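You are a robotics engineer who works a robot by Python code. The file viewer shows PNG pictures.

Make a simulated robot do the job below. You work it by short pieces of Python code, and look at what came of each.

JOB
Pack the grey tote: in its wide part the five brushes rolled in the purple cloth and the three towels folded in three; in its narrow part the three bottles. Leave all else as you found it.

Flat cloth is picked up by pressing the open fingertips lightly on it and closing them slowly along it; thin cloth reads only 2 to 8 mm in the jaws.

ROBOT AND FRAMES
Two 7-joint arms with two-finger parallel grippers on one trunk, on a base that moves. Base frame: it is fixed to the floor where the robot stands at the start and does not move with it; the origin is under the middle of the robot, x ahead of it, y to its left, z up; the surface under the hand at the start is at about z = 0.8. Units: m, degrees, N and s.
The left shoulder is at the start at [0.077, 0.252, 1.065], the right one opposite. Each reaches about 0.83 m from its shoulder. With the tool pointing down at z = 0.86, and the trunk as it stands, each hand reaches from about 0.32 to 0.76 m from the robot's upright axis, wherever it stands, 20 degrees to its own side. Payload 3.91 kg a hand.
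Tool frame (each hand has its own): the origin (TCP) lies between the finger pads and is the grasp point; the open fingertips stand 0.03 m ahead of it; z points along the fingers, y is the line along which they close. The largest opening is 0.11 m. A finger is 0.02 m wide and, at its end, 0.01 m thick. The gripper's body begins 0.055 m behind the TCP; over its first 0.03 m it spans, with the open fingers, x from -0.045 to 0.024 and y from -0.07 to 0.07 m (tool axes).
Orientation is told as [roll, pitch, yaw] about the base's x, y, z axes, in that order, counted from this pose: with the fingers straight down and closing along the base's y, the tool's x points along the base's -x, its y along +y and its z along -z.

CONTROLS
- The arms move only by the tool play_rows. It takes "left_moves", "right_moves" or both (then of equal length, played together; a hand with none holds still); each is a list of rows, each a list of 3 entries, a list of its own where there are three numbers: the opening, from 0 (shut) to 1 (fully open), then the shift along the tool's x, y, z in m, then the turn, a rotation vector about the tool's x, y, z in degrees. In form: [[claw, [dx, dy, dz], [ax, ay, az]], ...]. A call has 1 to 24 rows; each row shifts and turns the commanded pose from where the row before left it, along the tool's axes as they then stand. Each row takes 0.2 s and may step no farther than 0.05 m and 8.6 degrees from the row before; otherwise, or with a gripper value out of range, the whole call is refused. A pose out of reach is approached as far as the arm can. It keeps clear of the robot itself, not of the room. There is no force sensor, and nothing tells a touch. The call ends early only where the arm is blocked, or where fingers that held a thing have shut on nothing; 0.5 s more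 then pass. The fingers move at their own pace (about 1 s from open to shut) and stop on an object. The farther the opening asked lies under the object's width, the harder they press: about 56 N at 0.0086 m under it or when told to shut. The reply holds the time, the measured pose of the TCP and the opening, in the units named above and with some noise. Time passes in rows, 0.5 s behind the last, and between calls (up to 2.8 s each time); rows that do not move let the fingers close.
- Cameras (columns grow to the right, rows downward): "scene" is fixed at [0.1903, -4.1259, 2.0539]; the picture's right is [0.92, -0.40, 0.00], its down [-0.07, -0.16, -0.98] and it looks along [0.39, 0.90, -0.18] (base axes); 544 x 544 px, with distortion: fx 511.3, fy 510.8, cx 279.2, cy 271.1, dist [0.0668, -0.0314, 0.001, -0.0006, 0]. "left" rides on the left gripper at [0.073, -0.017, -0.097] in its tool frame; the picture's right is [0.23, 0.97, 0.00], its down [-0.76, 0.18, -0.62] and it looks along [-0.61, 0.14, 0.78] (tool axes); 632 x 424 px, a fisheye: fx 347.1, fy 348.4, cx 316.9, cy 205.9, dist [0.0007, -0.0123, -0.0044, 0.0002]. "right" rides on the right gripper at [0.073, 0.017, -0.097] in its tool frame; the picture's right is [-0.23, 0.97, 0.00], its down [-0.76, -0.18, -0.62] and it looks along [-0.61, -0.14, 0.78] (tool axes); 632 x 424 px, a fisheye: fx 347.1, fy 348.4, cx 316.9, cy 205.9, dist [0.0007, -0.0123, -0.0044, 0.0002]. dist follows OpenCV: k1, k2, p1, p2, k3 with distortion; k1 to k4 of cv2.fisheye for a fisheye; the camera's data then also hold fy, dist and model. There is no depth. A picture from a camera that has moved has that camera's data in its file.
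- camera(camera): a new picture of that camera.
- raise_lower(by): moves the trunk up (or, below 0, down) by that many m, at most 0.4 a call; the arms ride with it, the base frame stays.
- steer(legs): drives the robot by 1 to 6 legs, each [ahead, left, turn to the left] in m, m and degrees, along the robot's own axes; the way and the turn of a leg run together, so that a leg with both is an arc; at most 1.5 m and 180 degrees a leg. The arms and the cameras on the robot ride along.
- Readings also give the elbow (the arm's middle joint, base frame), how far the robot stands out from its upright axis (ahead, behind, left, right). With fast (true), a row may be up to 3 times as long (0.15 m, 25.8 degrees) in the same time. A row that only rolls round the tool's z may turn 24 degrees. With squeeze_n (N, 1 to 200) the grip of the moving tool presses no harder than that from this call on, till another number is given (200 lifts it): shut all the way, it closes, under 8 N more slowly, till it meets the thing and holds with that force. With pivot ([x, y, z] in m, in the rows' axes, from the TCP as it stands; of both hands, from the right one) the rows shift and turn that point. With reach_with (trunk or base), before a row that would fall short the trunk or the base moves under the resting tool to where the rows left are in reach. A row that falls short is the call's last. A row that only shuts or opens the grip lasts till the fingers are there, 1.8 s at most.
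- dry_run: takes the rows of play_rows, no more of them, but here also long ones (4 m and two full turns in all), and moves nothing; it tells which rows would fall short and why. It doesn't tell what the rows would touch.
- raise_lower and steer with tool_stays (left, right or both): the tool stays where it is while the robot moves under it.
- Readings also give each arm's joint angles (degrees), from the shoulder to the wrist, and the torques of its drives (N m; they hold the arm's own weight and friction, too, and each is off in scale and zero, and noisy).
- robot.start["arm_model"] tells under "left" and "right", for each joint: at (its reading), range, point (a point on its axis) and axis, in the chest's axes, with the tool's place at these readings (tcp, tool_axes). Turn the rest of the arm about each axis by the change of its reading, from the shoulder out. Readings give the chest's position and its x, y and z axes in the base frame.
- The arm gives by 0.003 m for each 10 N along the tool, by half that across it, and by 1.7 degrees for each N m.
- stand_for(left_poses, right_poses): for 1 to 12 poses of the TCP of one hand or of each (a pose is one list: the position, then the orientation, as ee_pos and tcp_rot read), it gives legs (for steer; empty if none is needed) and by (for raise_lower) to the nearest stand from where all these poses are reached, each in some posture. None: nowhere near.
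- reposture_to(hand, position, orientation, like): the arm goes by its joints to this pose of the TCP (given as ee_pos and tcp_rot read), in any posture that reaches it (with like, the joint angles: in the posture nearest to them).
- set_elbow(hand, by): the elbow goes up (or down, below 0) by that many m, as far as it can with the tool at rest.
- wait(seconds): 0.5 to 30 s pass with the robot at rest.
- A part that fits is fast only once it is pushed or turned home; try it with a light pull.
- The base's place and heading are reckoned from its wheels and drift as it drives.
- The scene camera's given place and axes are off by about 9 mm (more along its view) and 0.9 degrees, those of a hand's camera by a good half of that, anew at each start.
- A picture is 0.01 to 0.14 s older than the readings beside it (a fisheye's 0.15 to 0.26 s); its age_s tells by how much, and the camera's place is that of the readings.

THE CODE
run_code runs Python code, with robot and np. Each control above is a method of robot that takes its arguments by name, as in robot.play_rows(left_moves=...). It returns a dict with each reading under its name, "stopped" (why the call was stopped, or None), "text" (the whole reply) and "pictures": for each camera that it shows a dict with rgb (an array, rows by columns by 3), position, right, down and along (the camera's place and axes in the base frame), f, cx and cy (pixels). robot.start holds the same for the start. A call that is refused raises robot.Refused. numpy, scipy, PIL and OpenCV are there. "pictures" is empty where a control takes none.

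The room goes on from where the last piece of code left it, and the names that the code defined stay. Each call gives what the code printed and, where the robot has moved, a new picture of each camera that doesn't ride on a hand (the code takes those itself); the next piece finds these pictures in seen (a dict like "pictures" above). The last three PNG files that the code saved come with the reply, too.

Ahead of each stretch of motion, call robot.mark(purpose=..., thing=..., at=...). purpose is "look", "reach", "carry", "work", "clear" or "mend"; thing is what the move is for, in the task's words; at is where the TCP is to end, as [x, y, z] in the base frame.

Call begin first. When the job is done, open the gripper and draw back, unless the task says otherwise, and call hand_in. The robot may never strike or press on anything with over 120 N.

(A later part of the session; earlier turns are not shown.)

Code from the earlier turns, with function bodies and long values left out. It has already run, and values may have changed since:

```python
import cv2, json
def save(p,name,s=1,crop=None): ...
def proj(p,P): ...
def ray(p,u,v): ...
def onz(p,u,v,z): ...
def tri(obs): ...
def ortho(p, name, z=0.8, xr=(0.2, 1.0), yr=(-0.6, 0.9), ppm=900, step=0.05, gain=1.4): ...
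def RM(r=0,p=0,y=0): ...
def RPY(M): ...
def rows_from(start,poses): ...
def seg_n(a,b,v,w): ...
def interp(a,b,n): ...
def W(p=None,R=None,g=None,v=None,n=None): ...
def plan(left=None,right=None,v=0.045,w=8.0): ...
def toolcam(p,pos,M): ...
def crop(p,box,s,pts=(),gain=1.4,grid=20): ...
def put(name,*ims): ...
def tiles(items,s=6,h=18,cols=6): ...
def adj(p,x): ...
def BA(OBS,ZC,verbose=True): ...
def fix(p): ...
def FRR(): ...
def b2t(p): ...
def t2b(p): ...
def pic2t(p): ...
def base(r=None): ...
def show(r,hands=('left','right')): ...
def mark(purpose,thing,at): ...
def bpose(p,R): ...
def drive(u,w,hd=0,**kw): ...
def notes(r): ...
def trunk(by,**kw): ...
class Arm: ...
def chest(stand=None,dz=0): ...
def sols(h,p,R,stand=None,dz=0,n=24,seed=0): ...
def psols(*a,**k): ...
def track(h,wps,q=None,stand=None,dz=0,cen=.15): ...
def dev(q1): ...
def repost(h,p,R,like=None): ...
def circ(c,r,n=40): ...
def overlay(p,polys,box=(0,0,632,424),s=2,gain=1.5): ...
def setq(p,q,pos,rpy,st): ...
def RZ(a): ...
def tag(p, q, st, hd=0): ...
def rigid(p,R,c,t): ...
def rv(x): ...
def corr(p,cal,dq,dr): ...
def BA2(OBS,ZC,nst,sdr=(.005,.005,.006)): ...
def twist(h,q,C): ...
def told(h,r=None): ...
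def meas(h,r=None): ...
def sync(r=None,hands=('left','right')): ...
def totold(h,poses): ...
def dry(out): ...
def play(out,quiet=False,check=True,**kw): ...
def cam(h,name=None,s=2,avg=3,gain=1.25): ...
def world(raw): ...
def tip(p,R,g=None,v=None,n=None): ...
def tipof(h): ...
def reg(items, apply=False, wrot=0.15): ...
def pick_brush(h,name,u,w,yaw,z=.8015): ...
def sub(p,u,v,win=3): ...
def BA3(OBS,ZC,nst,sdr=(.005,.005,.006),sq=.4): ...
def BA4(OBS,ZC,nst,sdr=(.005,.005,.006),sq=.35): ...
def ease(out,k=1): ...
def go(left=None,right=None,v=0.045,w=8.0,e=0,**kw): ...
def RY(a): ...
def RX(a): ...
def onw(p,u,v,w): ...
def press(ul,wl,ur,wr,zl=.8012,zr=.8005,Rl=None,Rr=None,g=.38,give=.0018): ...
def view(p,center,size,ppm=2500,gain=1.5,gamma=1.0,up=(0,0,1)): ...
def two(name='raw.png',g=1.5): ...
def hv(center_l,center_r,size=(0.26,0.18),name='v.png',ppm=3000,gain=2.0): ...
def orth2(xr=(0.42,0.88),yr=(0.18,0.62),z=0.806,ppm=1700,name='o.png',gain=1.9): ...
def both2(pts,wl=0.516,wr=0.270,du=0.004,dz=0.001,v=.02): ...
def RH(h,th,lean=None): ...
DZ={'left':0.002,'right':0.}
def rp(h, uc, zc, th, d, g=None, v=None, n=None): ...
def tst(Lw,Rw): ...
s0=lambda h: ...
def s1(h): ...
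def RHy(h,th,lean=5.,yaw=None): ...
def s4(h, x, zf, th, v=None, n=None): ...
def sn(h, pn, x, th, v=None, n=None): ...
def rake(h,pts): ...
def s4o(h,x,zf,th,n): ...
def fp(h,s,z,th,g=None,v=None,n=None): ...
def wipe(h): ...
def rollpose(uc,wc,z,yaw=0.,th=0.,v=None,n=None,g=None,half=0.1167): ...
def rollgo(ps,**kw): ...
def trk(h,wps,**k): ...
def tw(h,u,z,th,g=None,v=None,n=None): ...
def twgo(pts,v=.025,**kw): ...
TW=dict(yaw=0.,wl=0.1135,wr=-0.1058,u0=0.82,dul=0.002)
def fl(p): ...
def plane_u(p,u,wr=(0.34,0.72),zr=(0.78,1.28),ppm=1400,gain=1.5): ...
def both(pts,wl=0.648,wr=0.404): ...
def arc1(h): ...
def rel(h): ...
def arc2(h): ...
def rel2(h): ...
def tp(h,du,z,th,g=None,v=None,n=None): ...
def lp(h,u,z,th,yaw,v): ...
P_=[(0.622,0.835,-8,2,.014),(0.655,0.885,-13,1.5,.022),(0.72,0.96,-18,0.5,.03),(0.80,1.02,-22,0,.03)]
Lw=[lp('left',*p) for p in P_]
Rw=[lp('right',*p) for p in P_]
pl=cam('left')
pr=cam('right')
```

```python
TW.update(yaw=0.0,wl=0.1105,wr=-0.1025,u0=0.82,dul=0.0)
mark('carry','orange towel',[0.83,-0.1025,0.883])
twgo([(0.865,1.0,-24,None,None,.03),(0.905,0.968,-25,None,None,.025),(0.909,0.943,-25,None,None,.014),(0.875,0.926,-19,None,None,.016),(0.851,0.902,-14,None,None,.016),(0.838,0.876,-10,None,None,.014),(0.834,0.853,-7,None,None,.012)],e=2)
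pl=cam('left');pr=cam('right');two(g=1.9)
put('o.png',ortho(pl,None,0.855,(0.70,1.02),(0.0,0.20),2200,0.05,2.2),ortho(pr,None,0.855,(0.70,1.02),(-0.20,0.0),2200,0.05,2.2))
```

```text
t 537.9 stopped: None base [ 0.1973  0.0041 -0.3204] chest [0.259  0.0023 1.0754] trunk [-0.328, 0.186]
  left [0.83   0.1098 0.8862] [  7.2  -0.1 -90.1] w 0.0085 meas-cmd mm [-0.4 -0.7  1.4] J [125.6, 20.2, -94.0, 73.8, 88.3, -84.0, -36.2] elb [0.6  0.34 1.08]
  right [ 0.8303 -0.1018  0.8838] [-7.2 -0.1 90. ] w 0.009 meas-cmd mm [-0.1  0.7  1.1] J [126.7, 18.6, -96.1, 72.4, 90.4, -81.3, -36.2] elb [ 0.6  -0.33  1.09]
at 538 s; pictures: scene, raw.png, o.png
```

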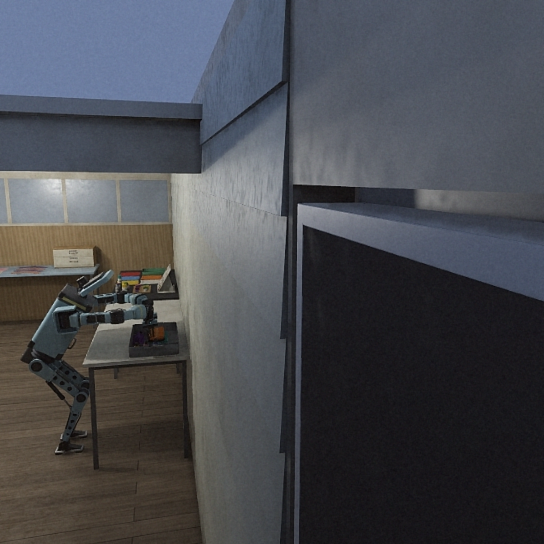

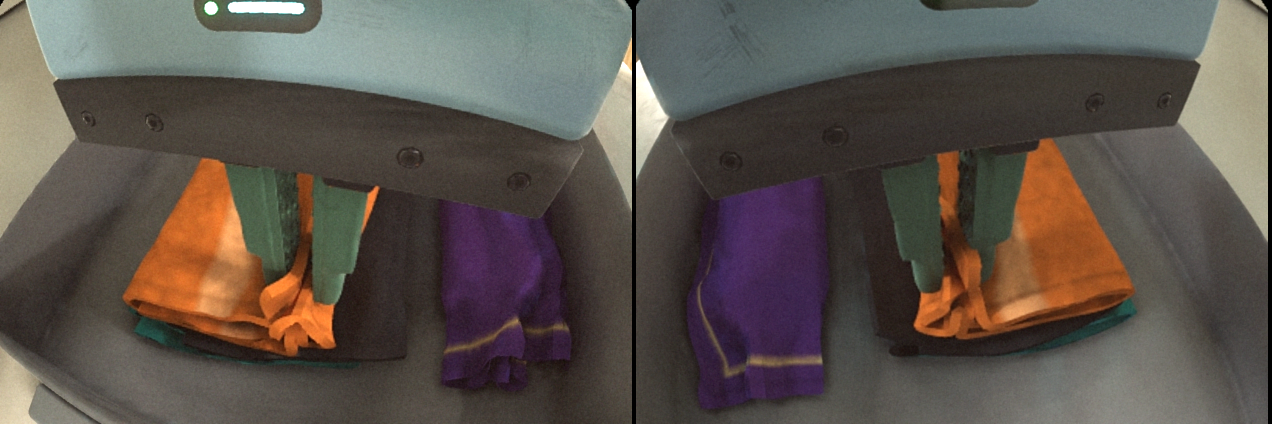

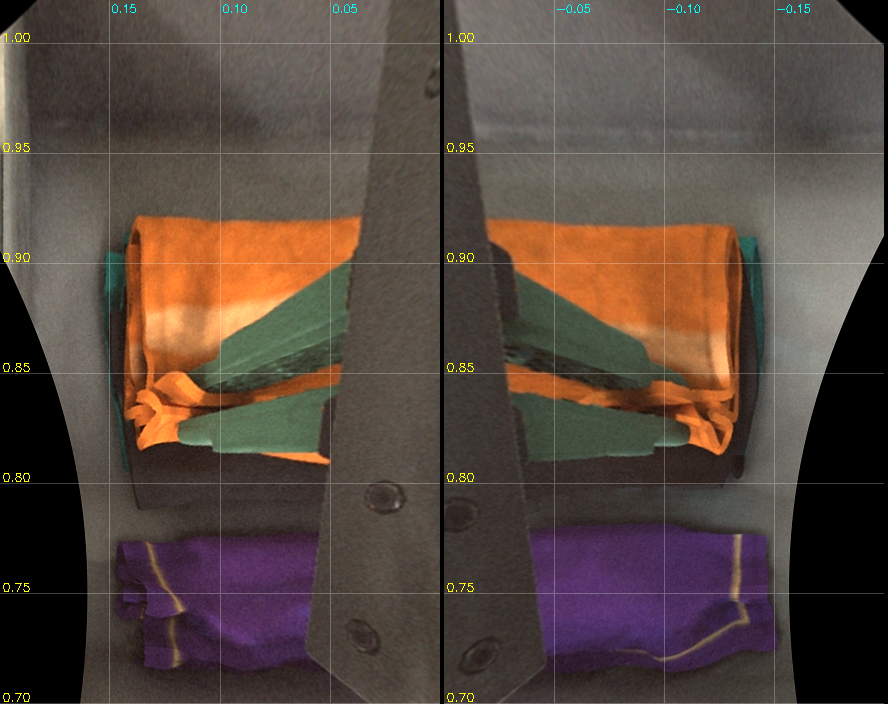

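```python
mark('clear','orange towel',[0.77,-0.1025,1.04])
twgo([(0.8135,0.8545,-3,0.05/0.11,4),(0.795,0.861,0,None,None,.009),(0.789,0.882,-1,None,None,.016),(0.785,0.93,-8,0.6,None,.028),(0.775,1.01,-18,1.0,None,.035)],e=2,squeeze_n=200)
pl=cam('left');pr=cam('right');two(g=1.9)
put('o.png',ortho(pl,None,0.86,(0.66,1.06),(-0.20,0.22),1600,0.05,2.2),ortho(pr,None,0.86,(0.66,1.06),(-0.22,0.20),1600,0.05,2.2))
```

```text
t 541.4 stopped: None base [ 0.1973  0.004  -0.3204] chest [0.2596 0.0023 1.075 ] trunk [-0.328, 0.186]
  left [0.7657 0.1104 1.0412] [ 17.7   0.  -90. ] w 0.1098 meas-cmd mm [-0.  -0.1  0.6] J [141.1, 27.6, -88.4, 94.2, 91.4, -92.3, -23.2] elb [0.57 0.38 1.17]
  right [ 0.766  -0.1029  1.0384] [-18.   -0.2  90.2] w 0.11 meas-cmd mm [ 0.2 -0.4 -0.1] J [142.0, 26.6, -89.9, 93.7, 92.4, -89.3, -23.2] elb [ 0.57 -0.37  1.17]
at 541 s; pictures: scene, raw.png, o.png
```

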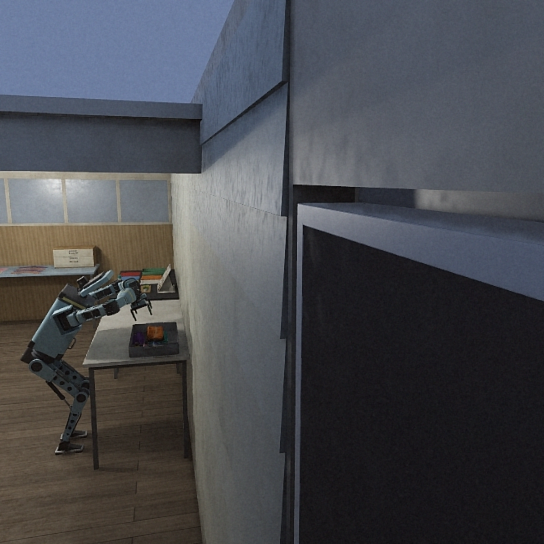

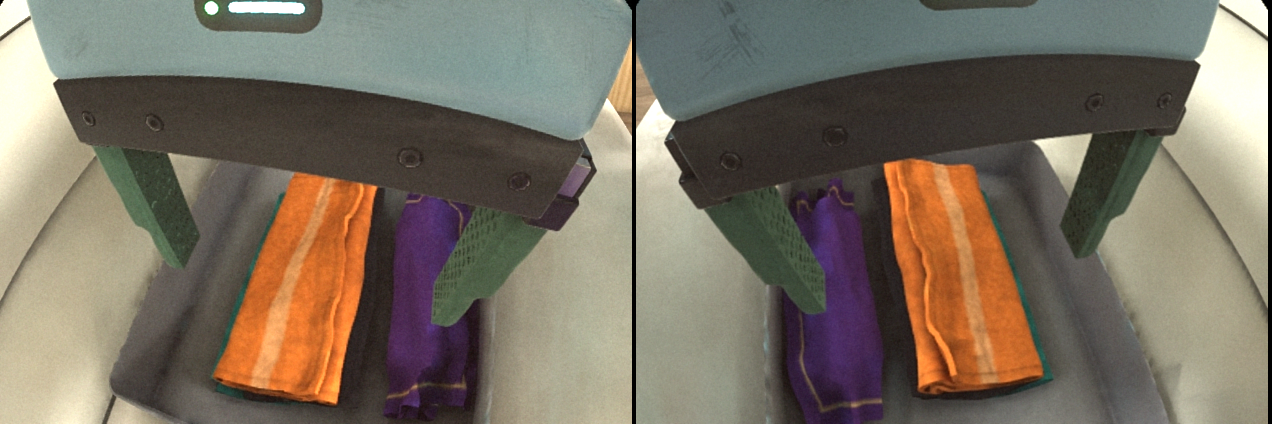

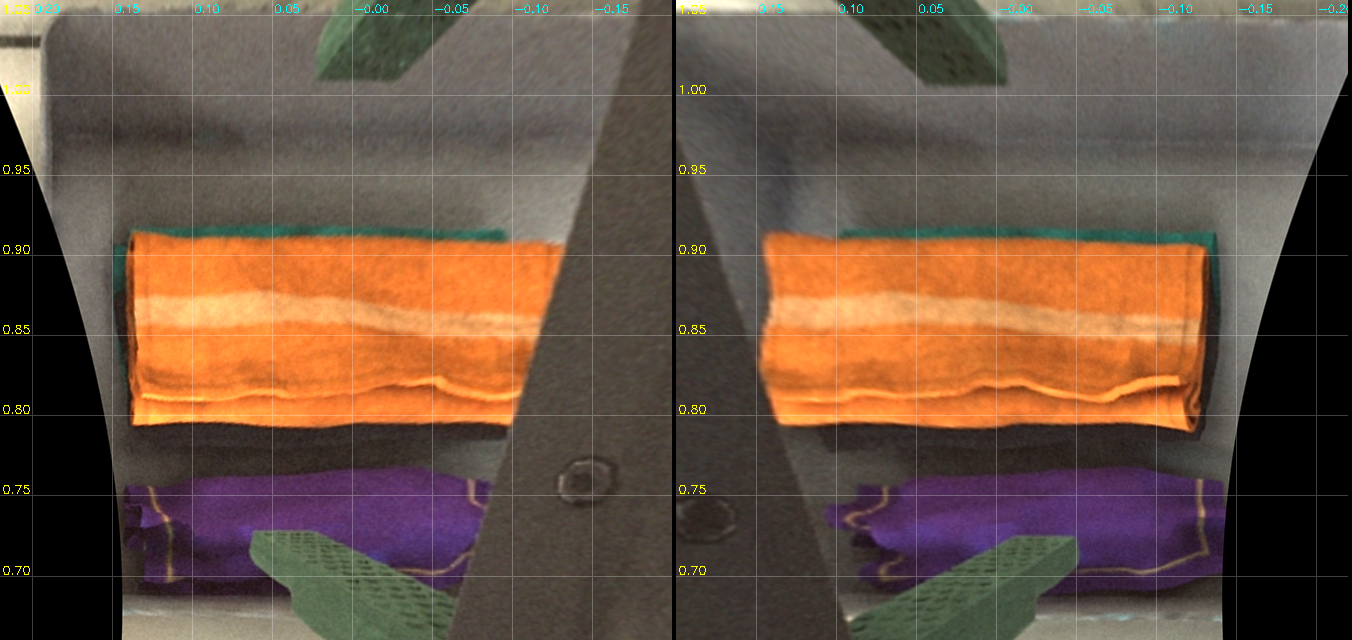

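```python
put('v.png',view(pl,(0.85,0.10,0.86),(0.2,0.16),3400,1.6),view(pr,(0.85,-0.09,0.86),(0.2,0.16),3400,1.6))
# height profile by matching both views
def stereo(us,ws,zs,win=(0.006,0.03)):
    out=np.zeros((len(us),len(ws)))
    for i,u in enumerate(us):
        for j,w in enumerate(ws):
            a=np.linspace(-win[0],win[0],9);b=np.linspace(-win[1],win[1],41);best=[]
            for z in zs:
                P=np.stack(np.broadcast_arrays(u+a[:,None],w+b[None,:],z),-1);v=[]
                for p in(pl,pr):
                    uv=proj(p,P).astype(np.float32);g=cv2.remap(np.asarray(p['rgb']).astype(np.float32).mean(2),uv[...,0],uv[...,1],cv2.INTER_LINEAR)
                    g=g-g.mean(1,keepdims=True);v.append(g/np.linalg.norm(g))
                best.append((v[0]*v[1]).sum())
            out[i,j]=zs[int(np.argmax(best))]
    return out
us=np.arange(0.795,0.915,0.01)
o=stereo(us,[0.07,0.03,-0.01,-0.05],np.arange(0.835,0.91,0.002))
for u,row in zip(us,o):print(round(u,3),row.round(3))
ps=cam('scene');put('s.png',crop(ps,(120,315,190,362),10,gain=2.0))
```

```text
0.795 [0.855 0.849 0.851 0.861]
0.805 [0.875 0.877 0.883 0.883]
0.815 [0.877 0.877 0.883 0.883]
0.825 [0.871 0.875 0.879 0.849]
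0.835 [0.869 0.871 0.873 0.869]
0.845 [0.869 0.869 0.867 0.861]
0.855 [0.869 0.867 0.865 0.859]
0.865 [0.867 0.867 0.863 0.887]
0.875 [0.865 0.863 0.859 0.855]
0.885 [0.863 0.851 0.857 0.909]
0.895 [0.861 0.859 0.857 0.857]
0.905 [0.859 0.859 0.859 0.899]
at 541 s; pictures: v.png, s.png
```

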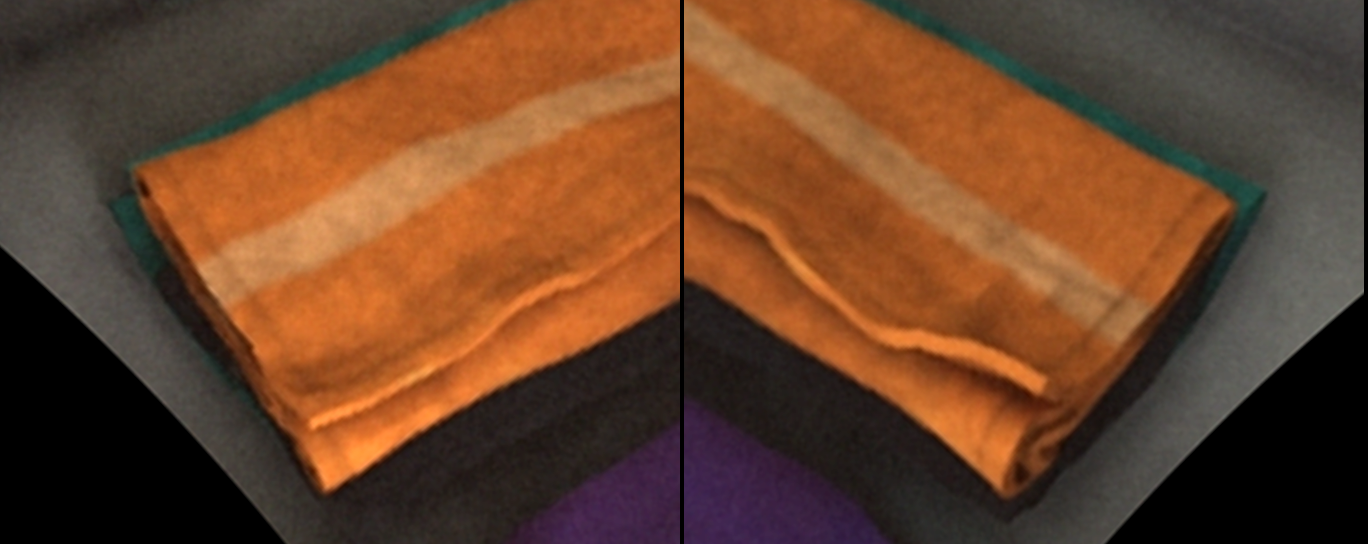

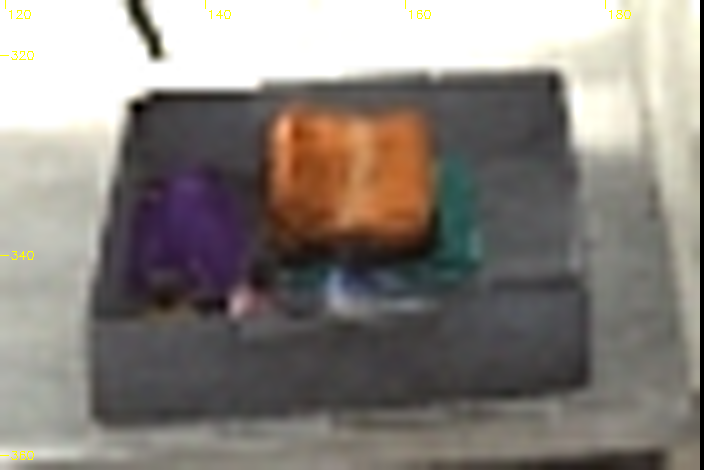

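```python
pl=cam('left',avg=8);pr=cam('right',avg=8)
def plane_w(p,w,ur=(0.76,0.94),zr=(0.80,0.91),ppm=3800,gain=1.9):
    Wd=int((ur[1]-ur[0])*ppm);H=int((zr[1]-zr[0])*ppm)
    us=ur[0]+(np.arange(Wd)+.5)/ppm;zs=zr[1]-(np.arange(H)+.5)/ppm
    P=np.stack(np.broadcast_arrays(us[None,:],w,zs[:,None]),-1);uv=proj(p,P).astype(np.float32)
    return np.clip(cv2.remap(np.asarray(p['rgb']).astype(np.uint8),uv[...,0],uv[...,1],cv2.INTER_CUBIC)*gain,0,255).astype(np.uint8)
put('c.png',crop(pl,(280,10,360,70),8.5,gain=1.7),crop(pr,(290,20,370,80),8.5,gain=1.9))
put('o.png',plane_w(pl,0.138),plane_w(pr,-0.124))
```

```text
at 541 s; pictures: c.png, o.png
```

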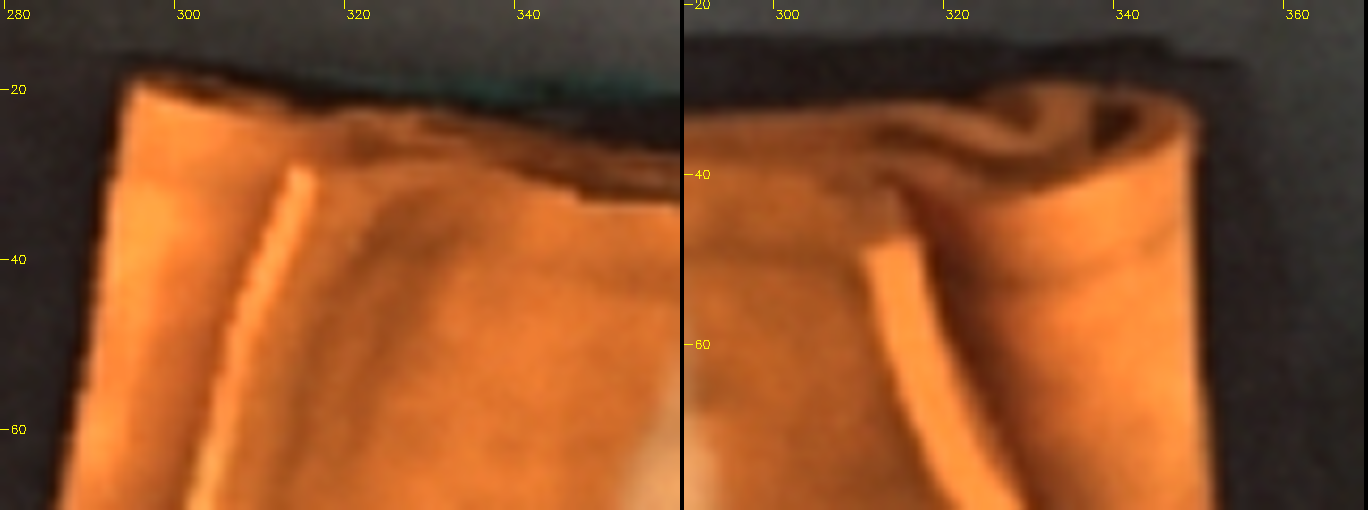

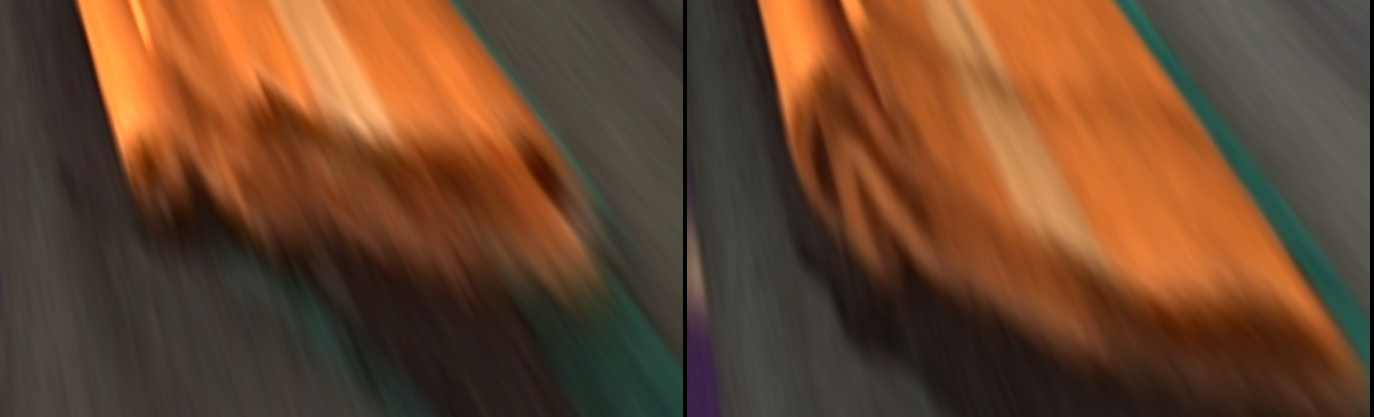

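```python
us=np.arange(0.79,0.835,0.004)
o=stereo(us,[0.10,0.085,0.07,-0.06,-0.075,-0.09],np.arange(0.845,0.90,0.001),win=(0.002,0.025))
for u,row in zip(us,o):print(round(u,3),row.round(3))
pl_b,pr_b=pl,pr
WS={'left':0.095,'right':-0.085}
def sp(h,u,z,th,g=None,v=None,n=None): return tip([u,WS[h],z+DZ[h]],RHy(h,th,3,0),g,v,n)
dry(plan(left=[sp('left',0.80,0.91,-6,0.036/0.11),sp('left',0.803,0.87,-6)],right=[sp('right',0.80,0.91,-6,0.036/0.11),sp('right',0.803,0.87,-6)]))
```

```text
0.79 [0.9   0.9   0.868 0.857 0.855 0.866]
0.794 [0.896 0.895 0.855 0.858 0.856 0.855]
0.798 [0.855 0.851 0.853 0.865 0.858 0.847]
0.802 [0.865 0.868 0.869 0.878 0.852 0.883]
0.806 [0.89  0.873 0.875 0.879 0.878 0.878]
0.81 [0.874 0.877 0.878 0.885 0.875 0.875]
0.814 [0.875 0.877 0.877 0.846 0.89  0.868]
0.818 [0.874 0.875 0.875 0.854 0.88  0.884]
0.822 [0.872 0.873 0.873 0.847 0.876 0.876]
0.826 [0.87  0.871 0.871 0.858 0.869 0.853]
0.83 [0.869 0.869 0.869 0.867 0.867 0.881]
0.834 [0.869 0.868 0.869 0.866 0.866 0.866]
DRY 4 rows: every row is in reach
at 541 s; pictures: scene
```

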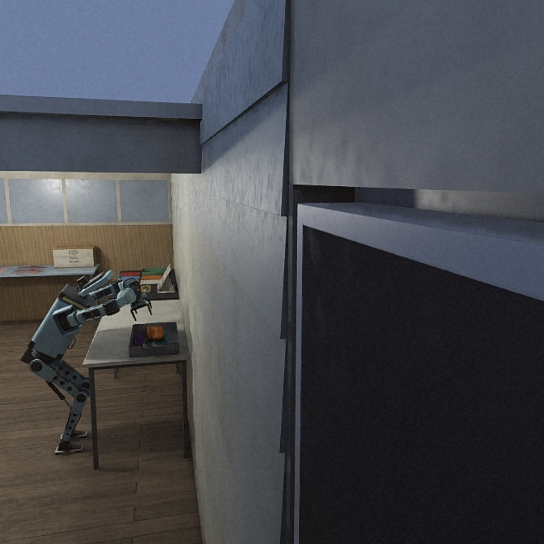

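```python
WS={'left':0.113,'right':-0.099}
def sp(h,u,z,th,g=None,v=None,n=None): return tip([u,WS[h],z+DZ[h]],RHy(h,th,0,0),g,v,n)
def spgo(pts,**kw):
    f=lambda h:[sp(h,p[0],p[1],p[2],*(p[3:])) for p in pts]
    return go(left=f('left'),right=f('right'),**kw)
mark('mend','orange towel',[0.79,-0.099,0.88])
spgo([(0.785,0.95,-12,0.5,.022),(0.793,0.895,-6,0.03/0.11,.018)],e=2)
pl=cam('left',avg=5);pr=cam('right',avg=5)
put('c.png',crop(pl,(230,30,400,170),4,gain=1.7),crop(pr,(240,40,410,180),4,gain=1.9))
put('o.png',plane_w(pl,0.138),plane_w(pr,-0.124));print(pl['position'],pr['position'])
```

```text
t 543.4 stopped: None base [ 0.1973  0.0041 -0.3204] chest [0.2593 0.0023 1.0754] trunk [-0.328, 0.186]
  left [0.7896 0.1134 0.9272] [  6.1   0.  -90. ] w 0.0308 meas-cmd mm [-0.2  0.4  0.4] J [130.6, 24.5, -93.8, 84.4, 92.6, -87.7, -30.1] elb [0.59 0.36 1.11]
  right [ 0.7897 -0.0987  0.925 ] [-6.1 -0.1 90.2] w 0.0316 meas-cmd mm [-0.1  0.3  0.2] J [131.5, 22.2, -95.2, 82.9, 94.1, -85.0, -29.9] elb [ 0.59 -0.35  1.11]
[0.76   0.1804 1.0247] [ 0.7632 -0.1695  1.0212]
at 543 s; pictures: scene, c.png, o.png
```

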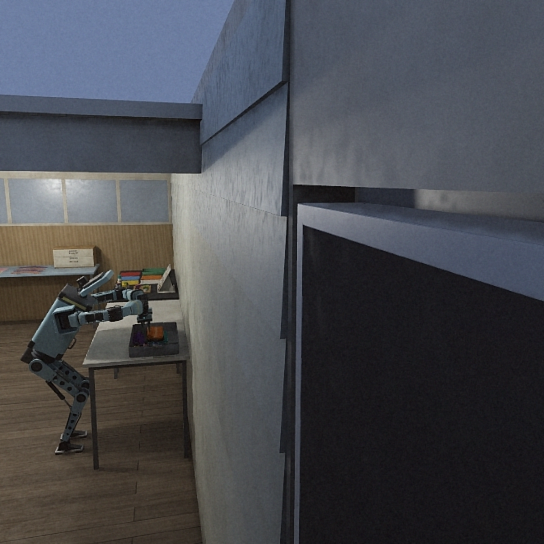

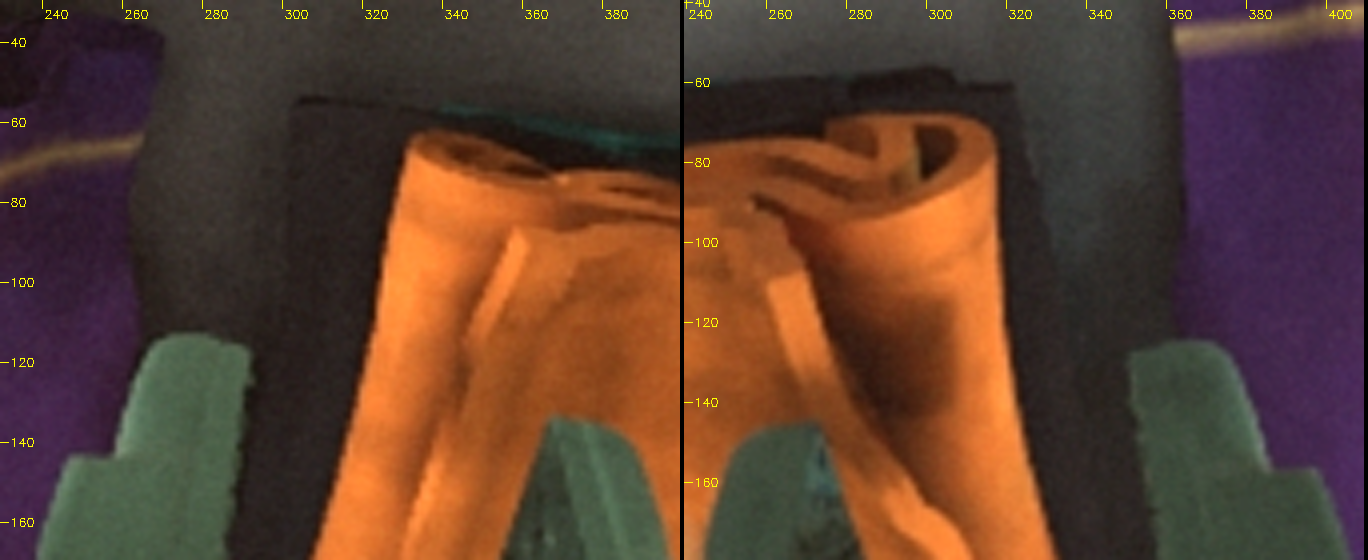

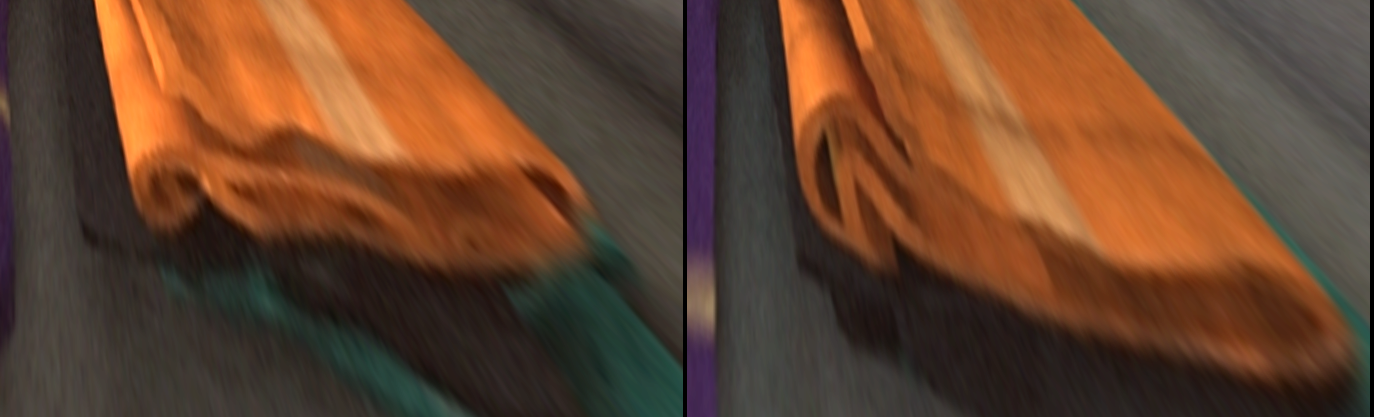

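```python
mark('mend','orange towel',[0.812,-0.099,0.887])
spgo([(0.778,0.885,-3,0.0,.012),(0.777,0.861,0,None,.012),(0.795,0.859,2,None,.009),(0.813,0.857,3,None,.009)],e=1)
pl=cam('left',avg=4);pr=cam('right',avg=4)
put('c.png',crop(pl,(230,30,400,170),4,gain=1.7),crop(pr,(240,40,410,180),4,gain=1.9))
put('o.png',plane_w(pl,0.138),plane_w(pr,-0.124));two(g=1.9)
```

```text
t 546.2 stopped: None base [ 0.1973  0.0041 -0.3204] chest [0.2593 0.0023 1.0754] trunk [-0.328, 0.186]
  left [0.8146 0.1137 0.8896] [ -2.7   0.2 -90. ] w 0.0 meas-cmd mm [0.  0.7 0.6] J [125.5, 18.2, -93.3, 67.9, 95.9, -91.2, -40.2] elb [0.6  0.33 1.08]
  right [ 0.8142 -0.0991  0.8868] [ 2.9 -0.2 90. ] w 0.0 meas-cmd mm [-0.4 -0.1 -0.2] J [125.9, 16.0, -94.4, 66.2, 97.7, -88.8, -40.3] elb [ 0.6  -0.31  1.08]
at 546 s; pictures: scene, c.png, o.png, raw.png
```

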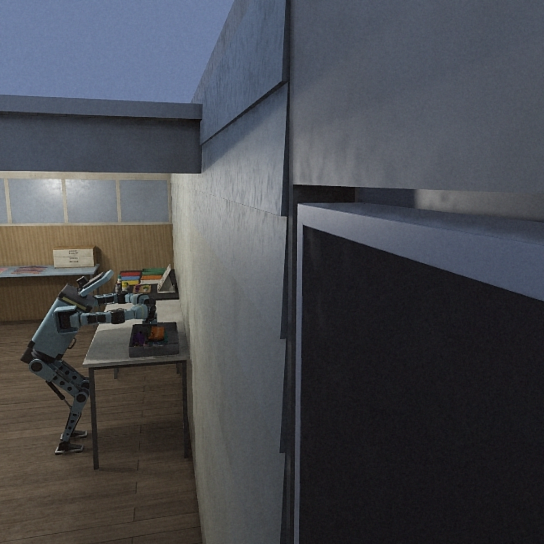

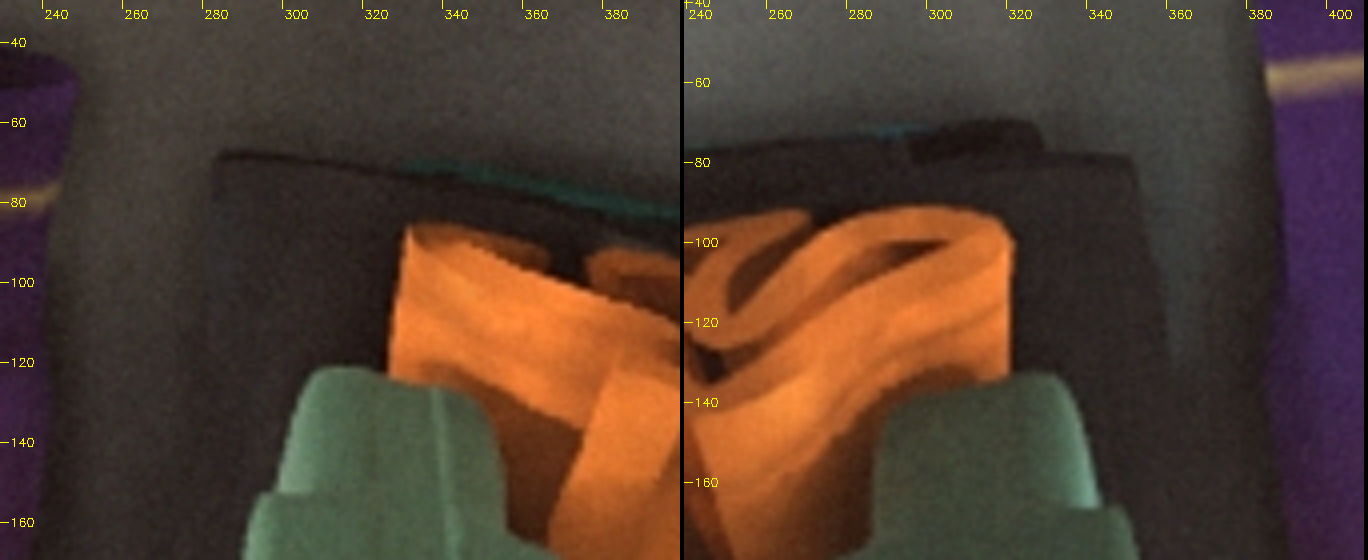

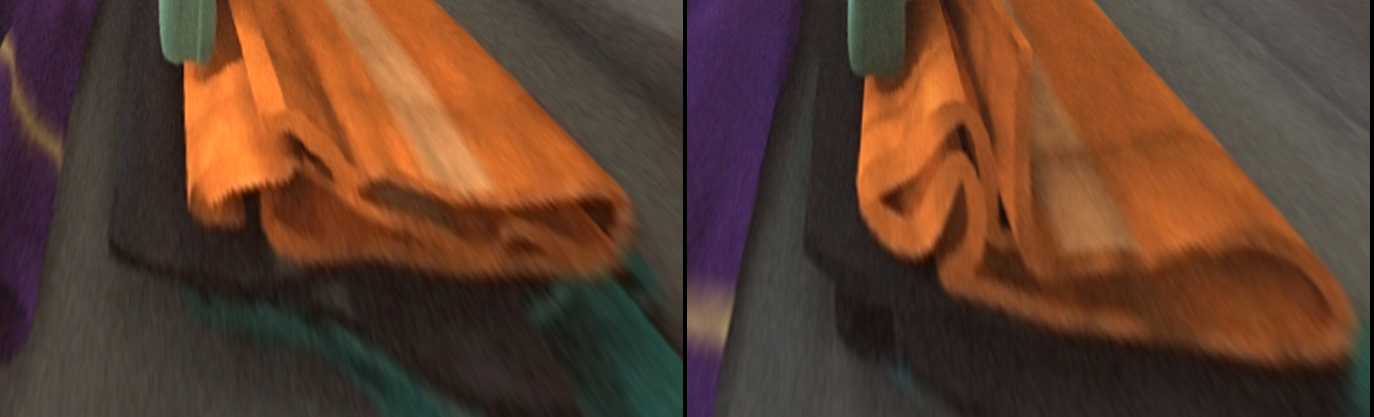

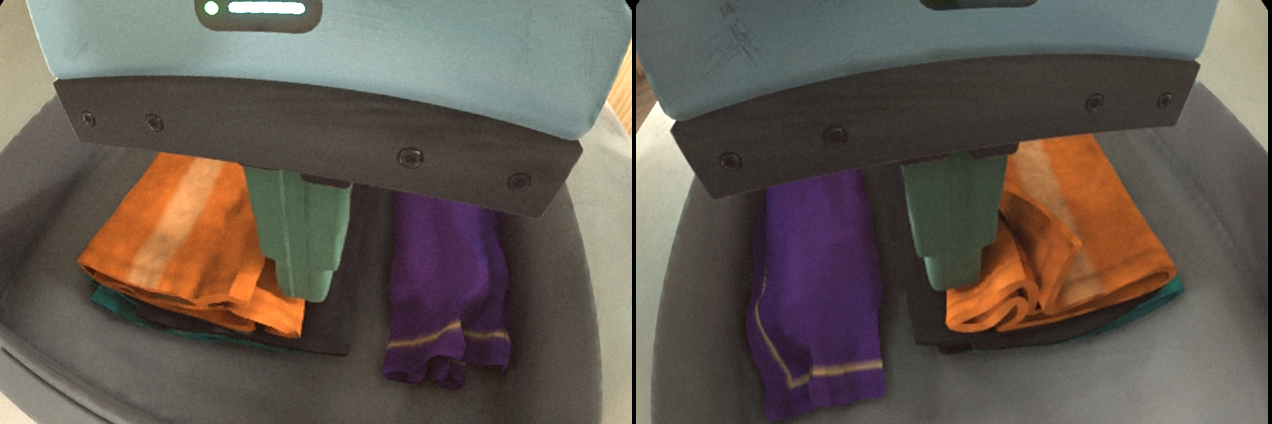

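```python
mark('mend','orange towel',[0.787,-0.099,0.868])
spgo([(0.816,0.8425,1,None,.008)])
print(tipof('left'),tipof('right'))
pl=cam('left',avg=3);pr=cam('right',avg=3)
put('o.png',plane_w(pl,0.138),plane_w(pr,-0.124));two(g=1.9)
```

```text
t 547.1 stopped: None base [ 0.1973  0.0041 -0.3204] chest [0.2587 0.0022 1.0756] trunk [-0.328, 0.186]
  left [0.8154 0.1135 0.8758] [ -1.2  -0.2 -90. ] w 0.0 meas-cmd mm [-1.1  0.5  1.3] J [124.2, 18.9, -93.6, 69.4, 94.1, -88.8, -39.4] elb [0.6  0.33 1.07]
  right [ 0.8157 -0.0985  0.8729] [ 0.9 -0.2 90. ] w 0.0 meas-cmd mm [-0.8  0.5  0.4] J [125.6, 16.5, -96.5, 67.8, 96.7, -85.3, -39.3] elb [ 0.6  -0.32  1.08]
[0.8148 0.1134 0.8458] [ 0.8152 -0.0984  0.8429]
at 547 s; pictures: scene, o.png, raw.png
```

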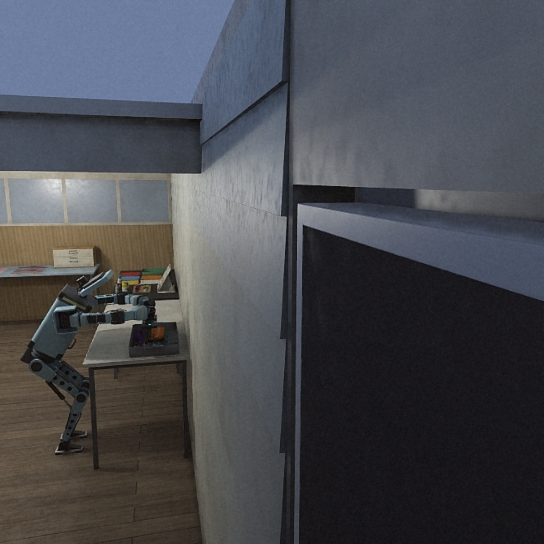

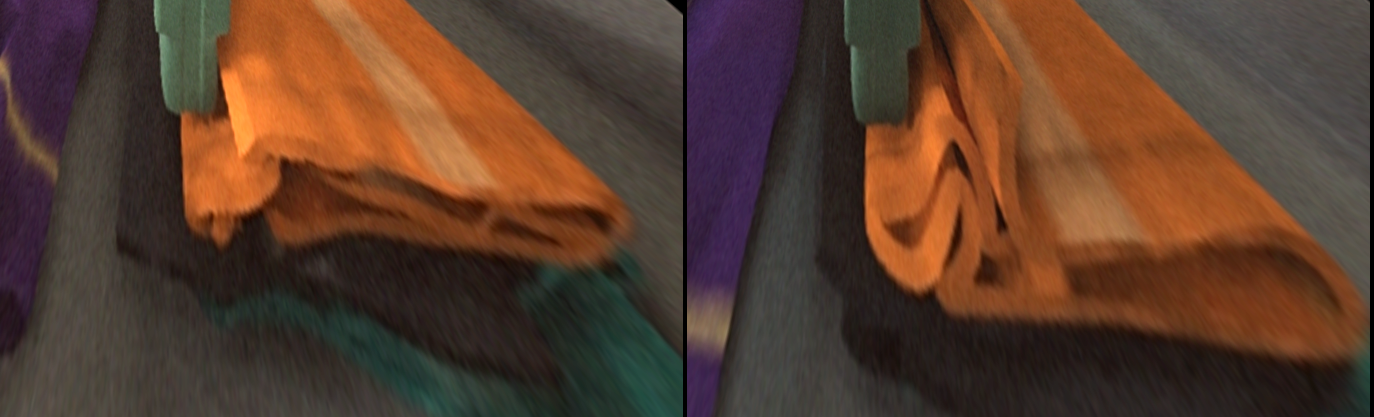

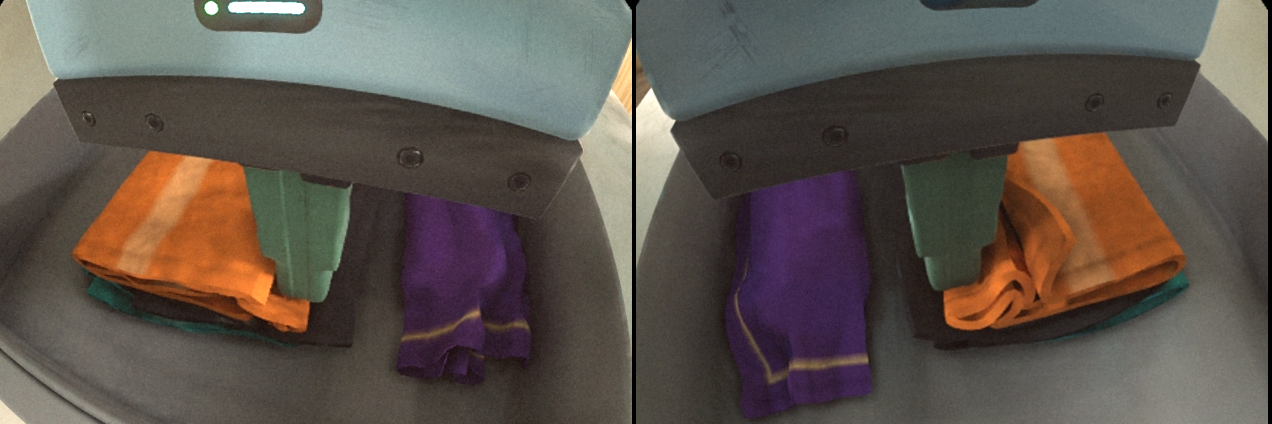

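```python
go(left=[sp('left',0.803,0.8425,0,None,.007),sp('left',0.788,0.839,0,None,.007)],right=[sp('right',0.803,0.8405,0,None,.007),sp('right',0.787,0.837,0,None,.007)])
print(tipof('left'),tipof('right'))
pl=cam('left',avg=3);pr=cam('right',avg=3)
put('o.png',plane_w(pl,0.138),plane_w(pr,-0.124));two(g=1.9)
```

```text
t 548.9 stopped: None base [ 0.1973  0.0041 -0.3204] chest [0.2591 0.0023 1.076 ] trunk [-0.328, 0.186]
  left [0.7884 0.1134 0.8719] [ -0.    0.1 -90. ] w 0.0 meas-cmd mm [0.4 0.4 0.9] J [124.8, 22.7, -94.9, 79.6, 93.3, -87.0, -33.1] elb [0.6  0.35 1.08]
  right [ 0.7873 -0.0987  0.8667] [ 0.   0.  89.9] w 0.0 meas-cmd mm [ 0.3  0.3 -0.3] J [125.5, 20.4, -96.6, 78.3, 94.9, -84.1, -32.7] elb [ 0.6  -0.34  1.08]
[0.7884 0.1134 0.8419] [ 0.7873 -0.0987  0.8367]
at 549 s; pictures: scene, o.png, raw.png
```

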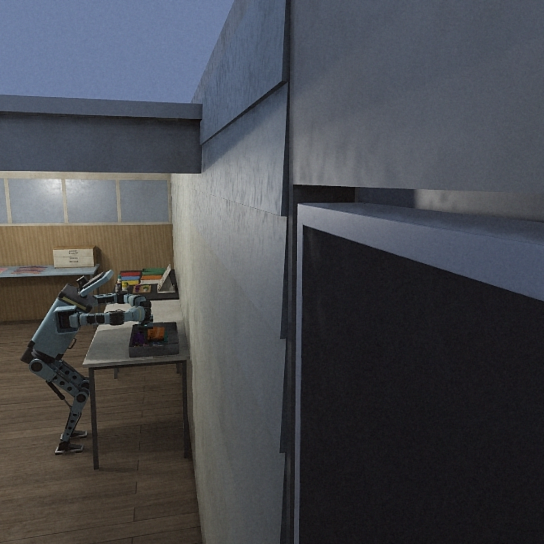

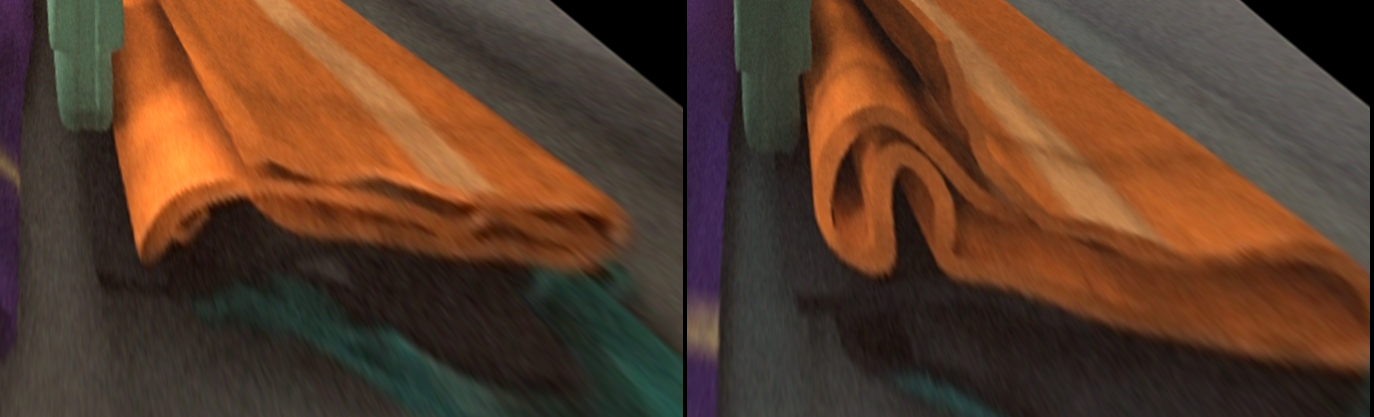

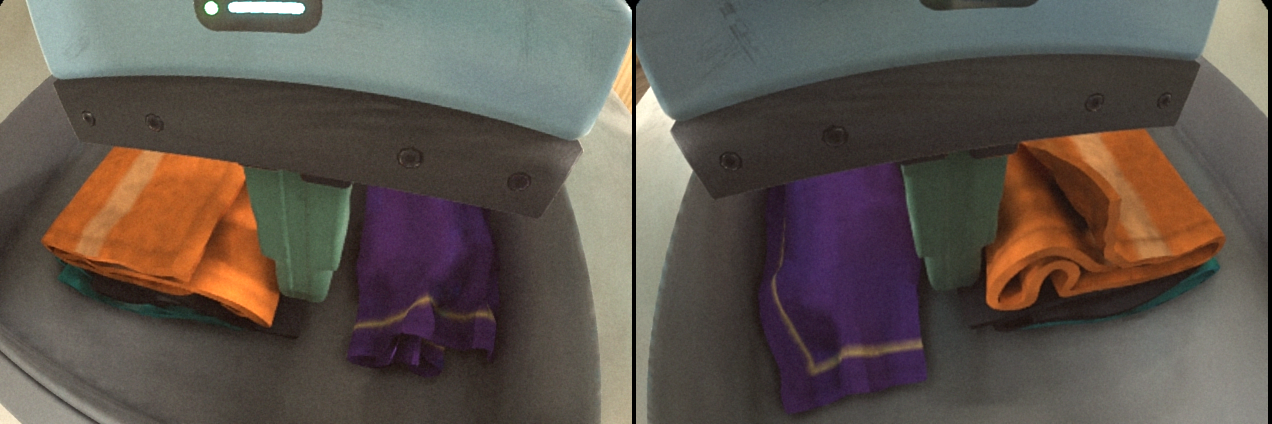

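```python
mark('mend','orange towel',[0.80,-0.099,0.97])
spgo([(0.783,0.875,-1,None,.015),(0.80,0.94,-8,0.036/0.11,.025)],e=2)
pl=cam('left',avg=5);pr=cam('right',avg=5)
two(g=1.9)
put('o.png',ortho(pl,None,0.86,(0.74,0.99),(-0.16,0.18),2000,0.05,1.9),ortho(pr,None,0.86,(0.74,0.99),(-0.16,0.18),2000,0.05,2.0))
put('v.png',view(pl,(0.86,0.11,0.86),(0.2,0.16),3400,1.7),view(pr,(0.86,-0.10,0.86),(0.2,0.16),3400,1.8))
```

```text
t 550.9 stopped: None base [ 0.1973  0.0041 -0.3204] chest [0.2598 0.0022 1.0735] trunk [-0.328, 0.186]
  left [0.7952 0.113  0.9728] [  7.9  -0.1 -90.1] w 0.0367 meas-cmd mm [-0.6 -0.   1.1] J [134.4, 23.9, -91.2, 82.6, 93.9, -91.2, -31.2] elb [0.59 0.36 1.13]
  right [ 0.7958 -0.0989  0.9693] [-8.  -0.2 89.9] w 0.0363 meas-cmd mm [ 0.   0.1 -0.4] J [135.1, 21.8, -92.7, 81.3, 95.2, -88.3, -30.8] elb [ 0.59 -0.35  1.13]
at 551 s; pictures: scene, raw.png, o.png, v.png
```

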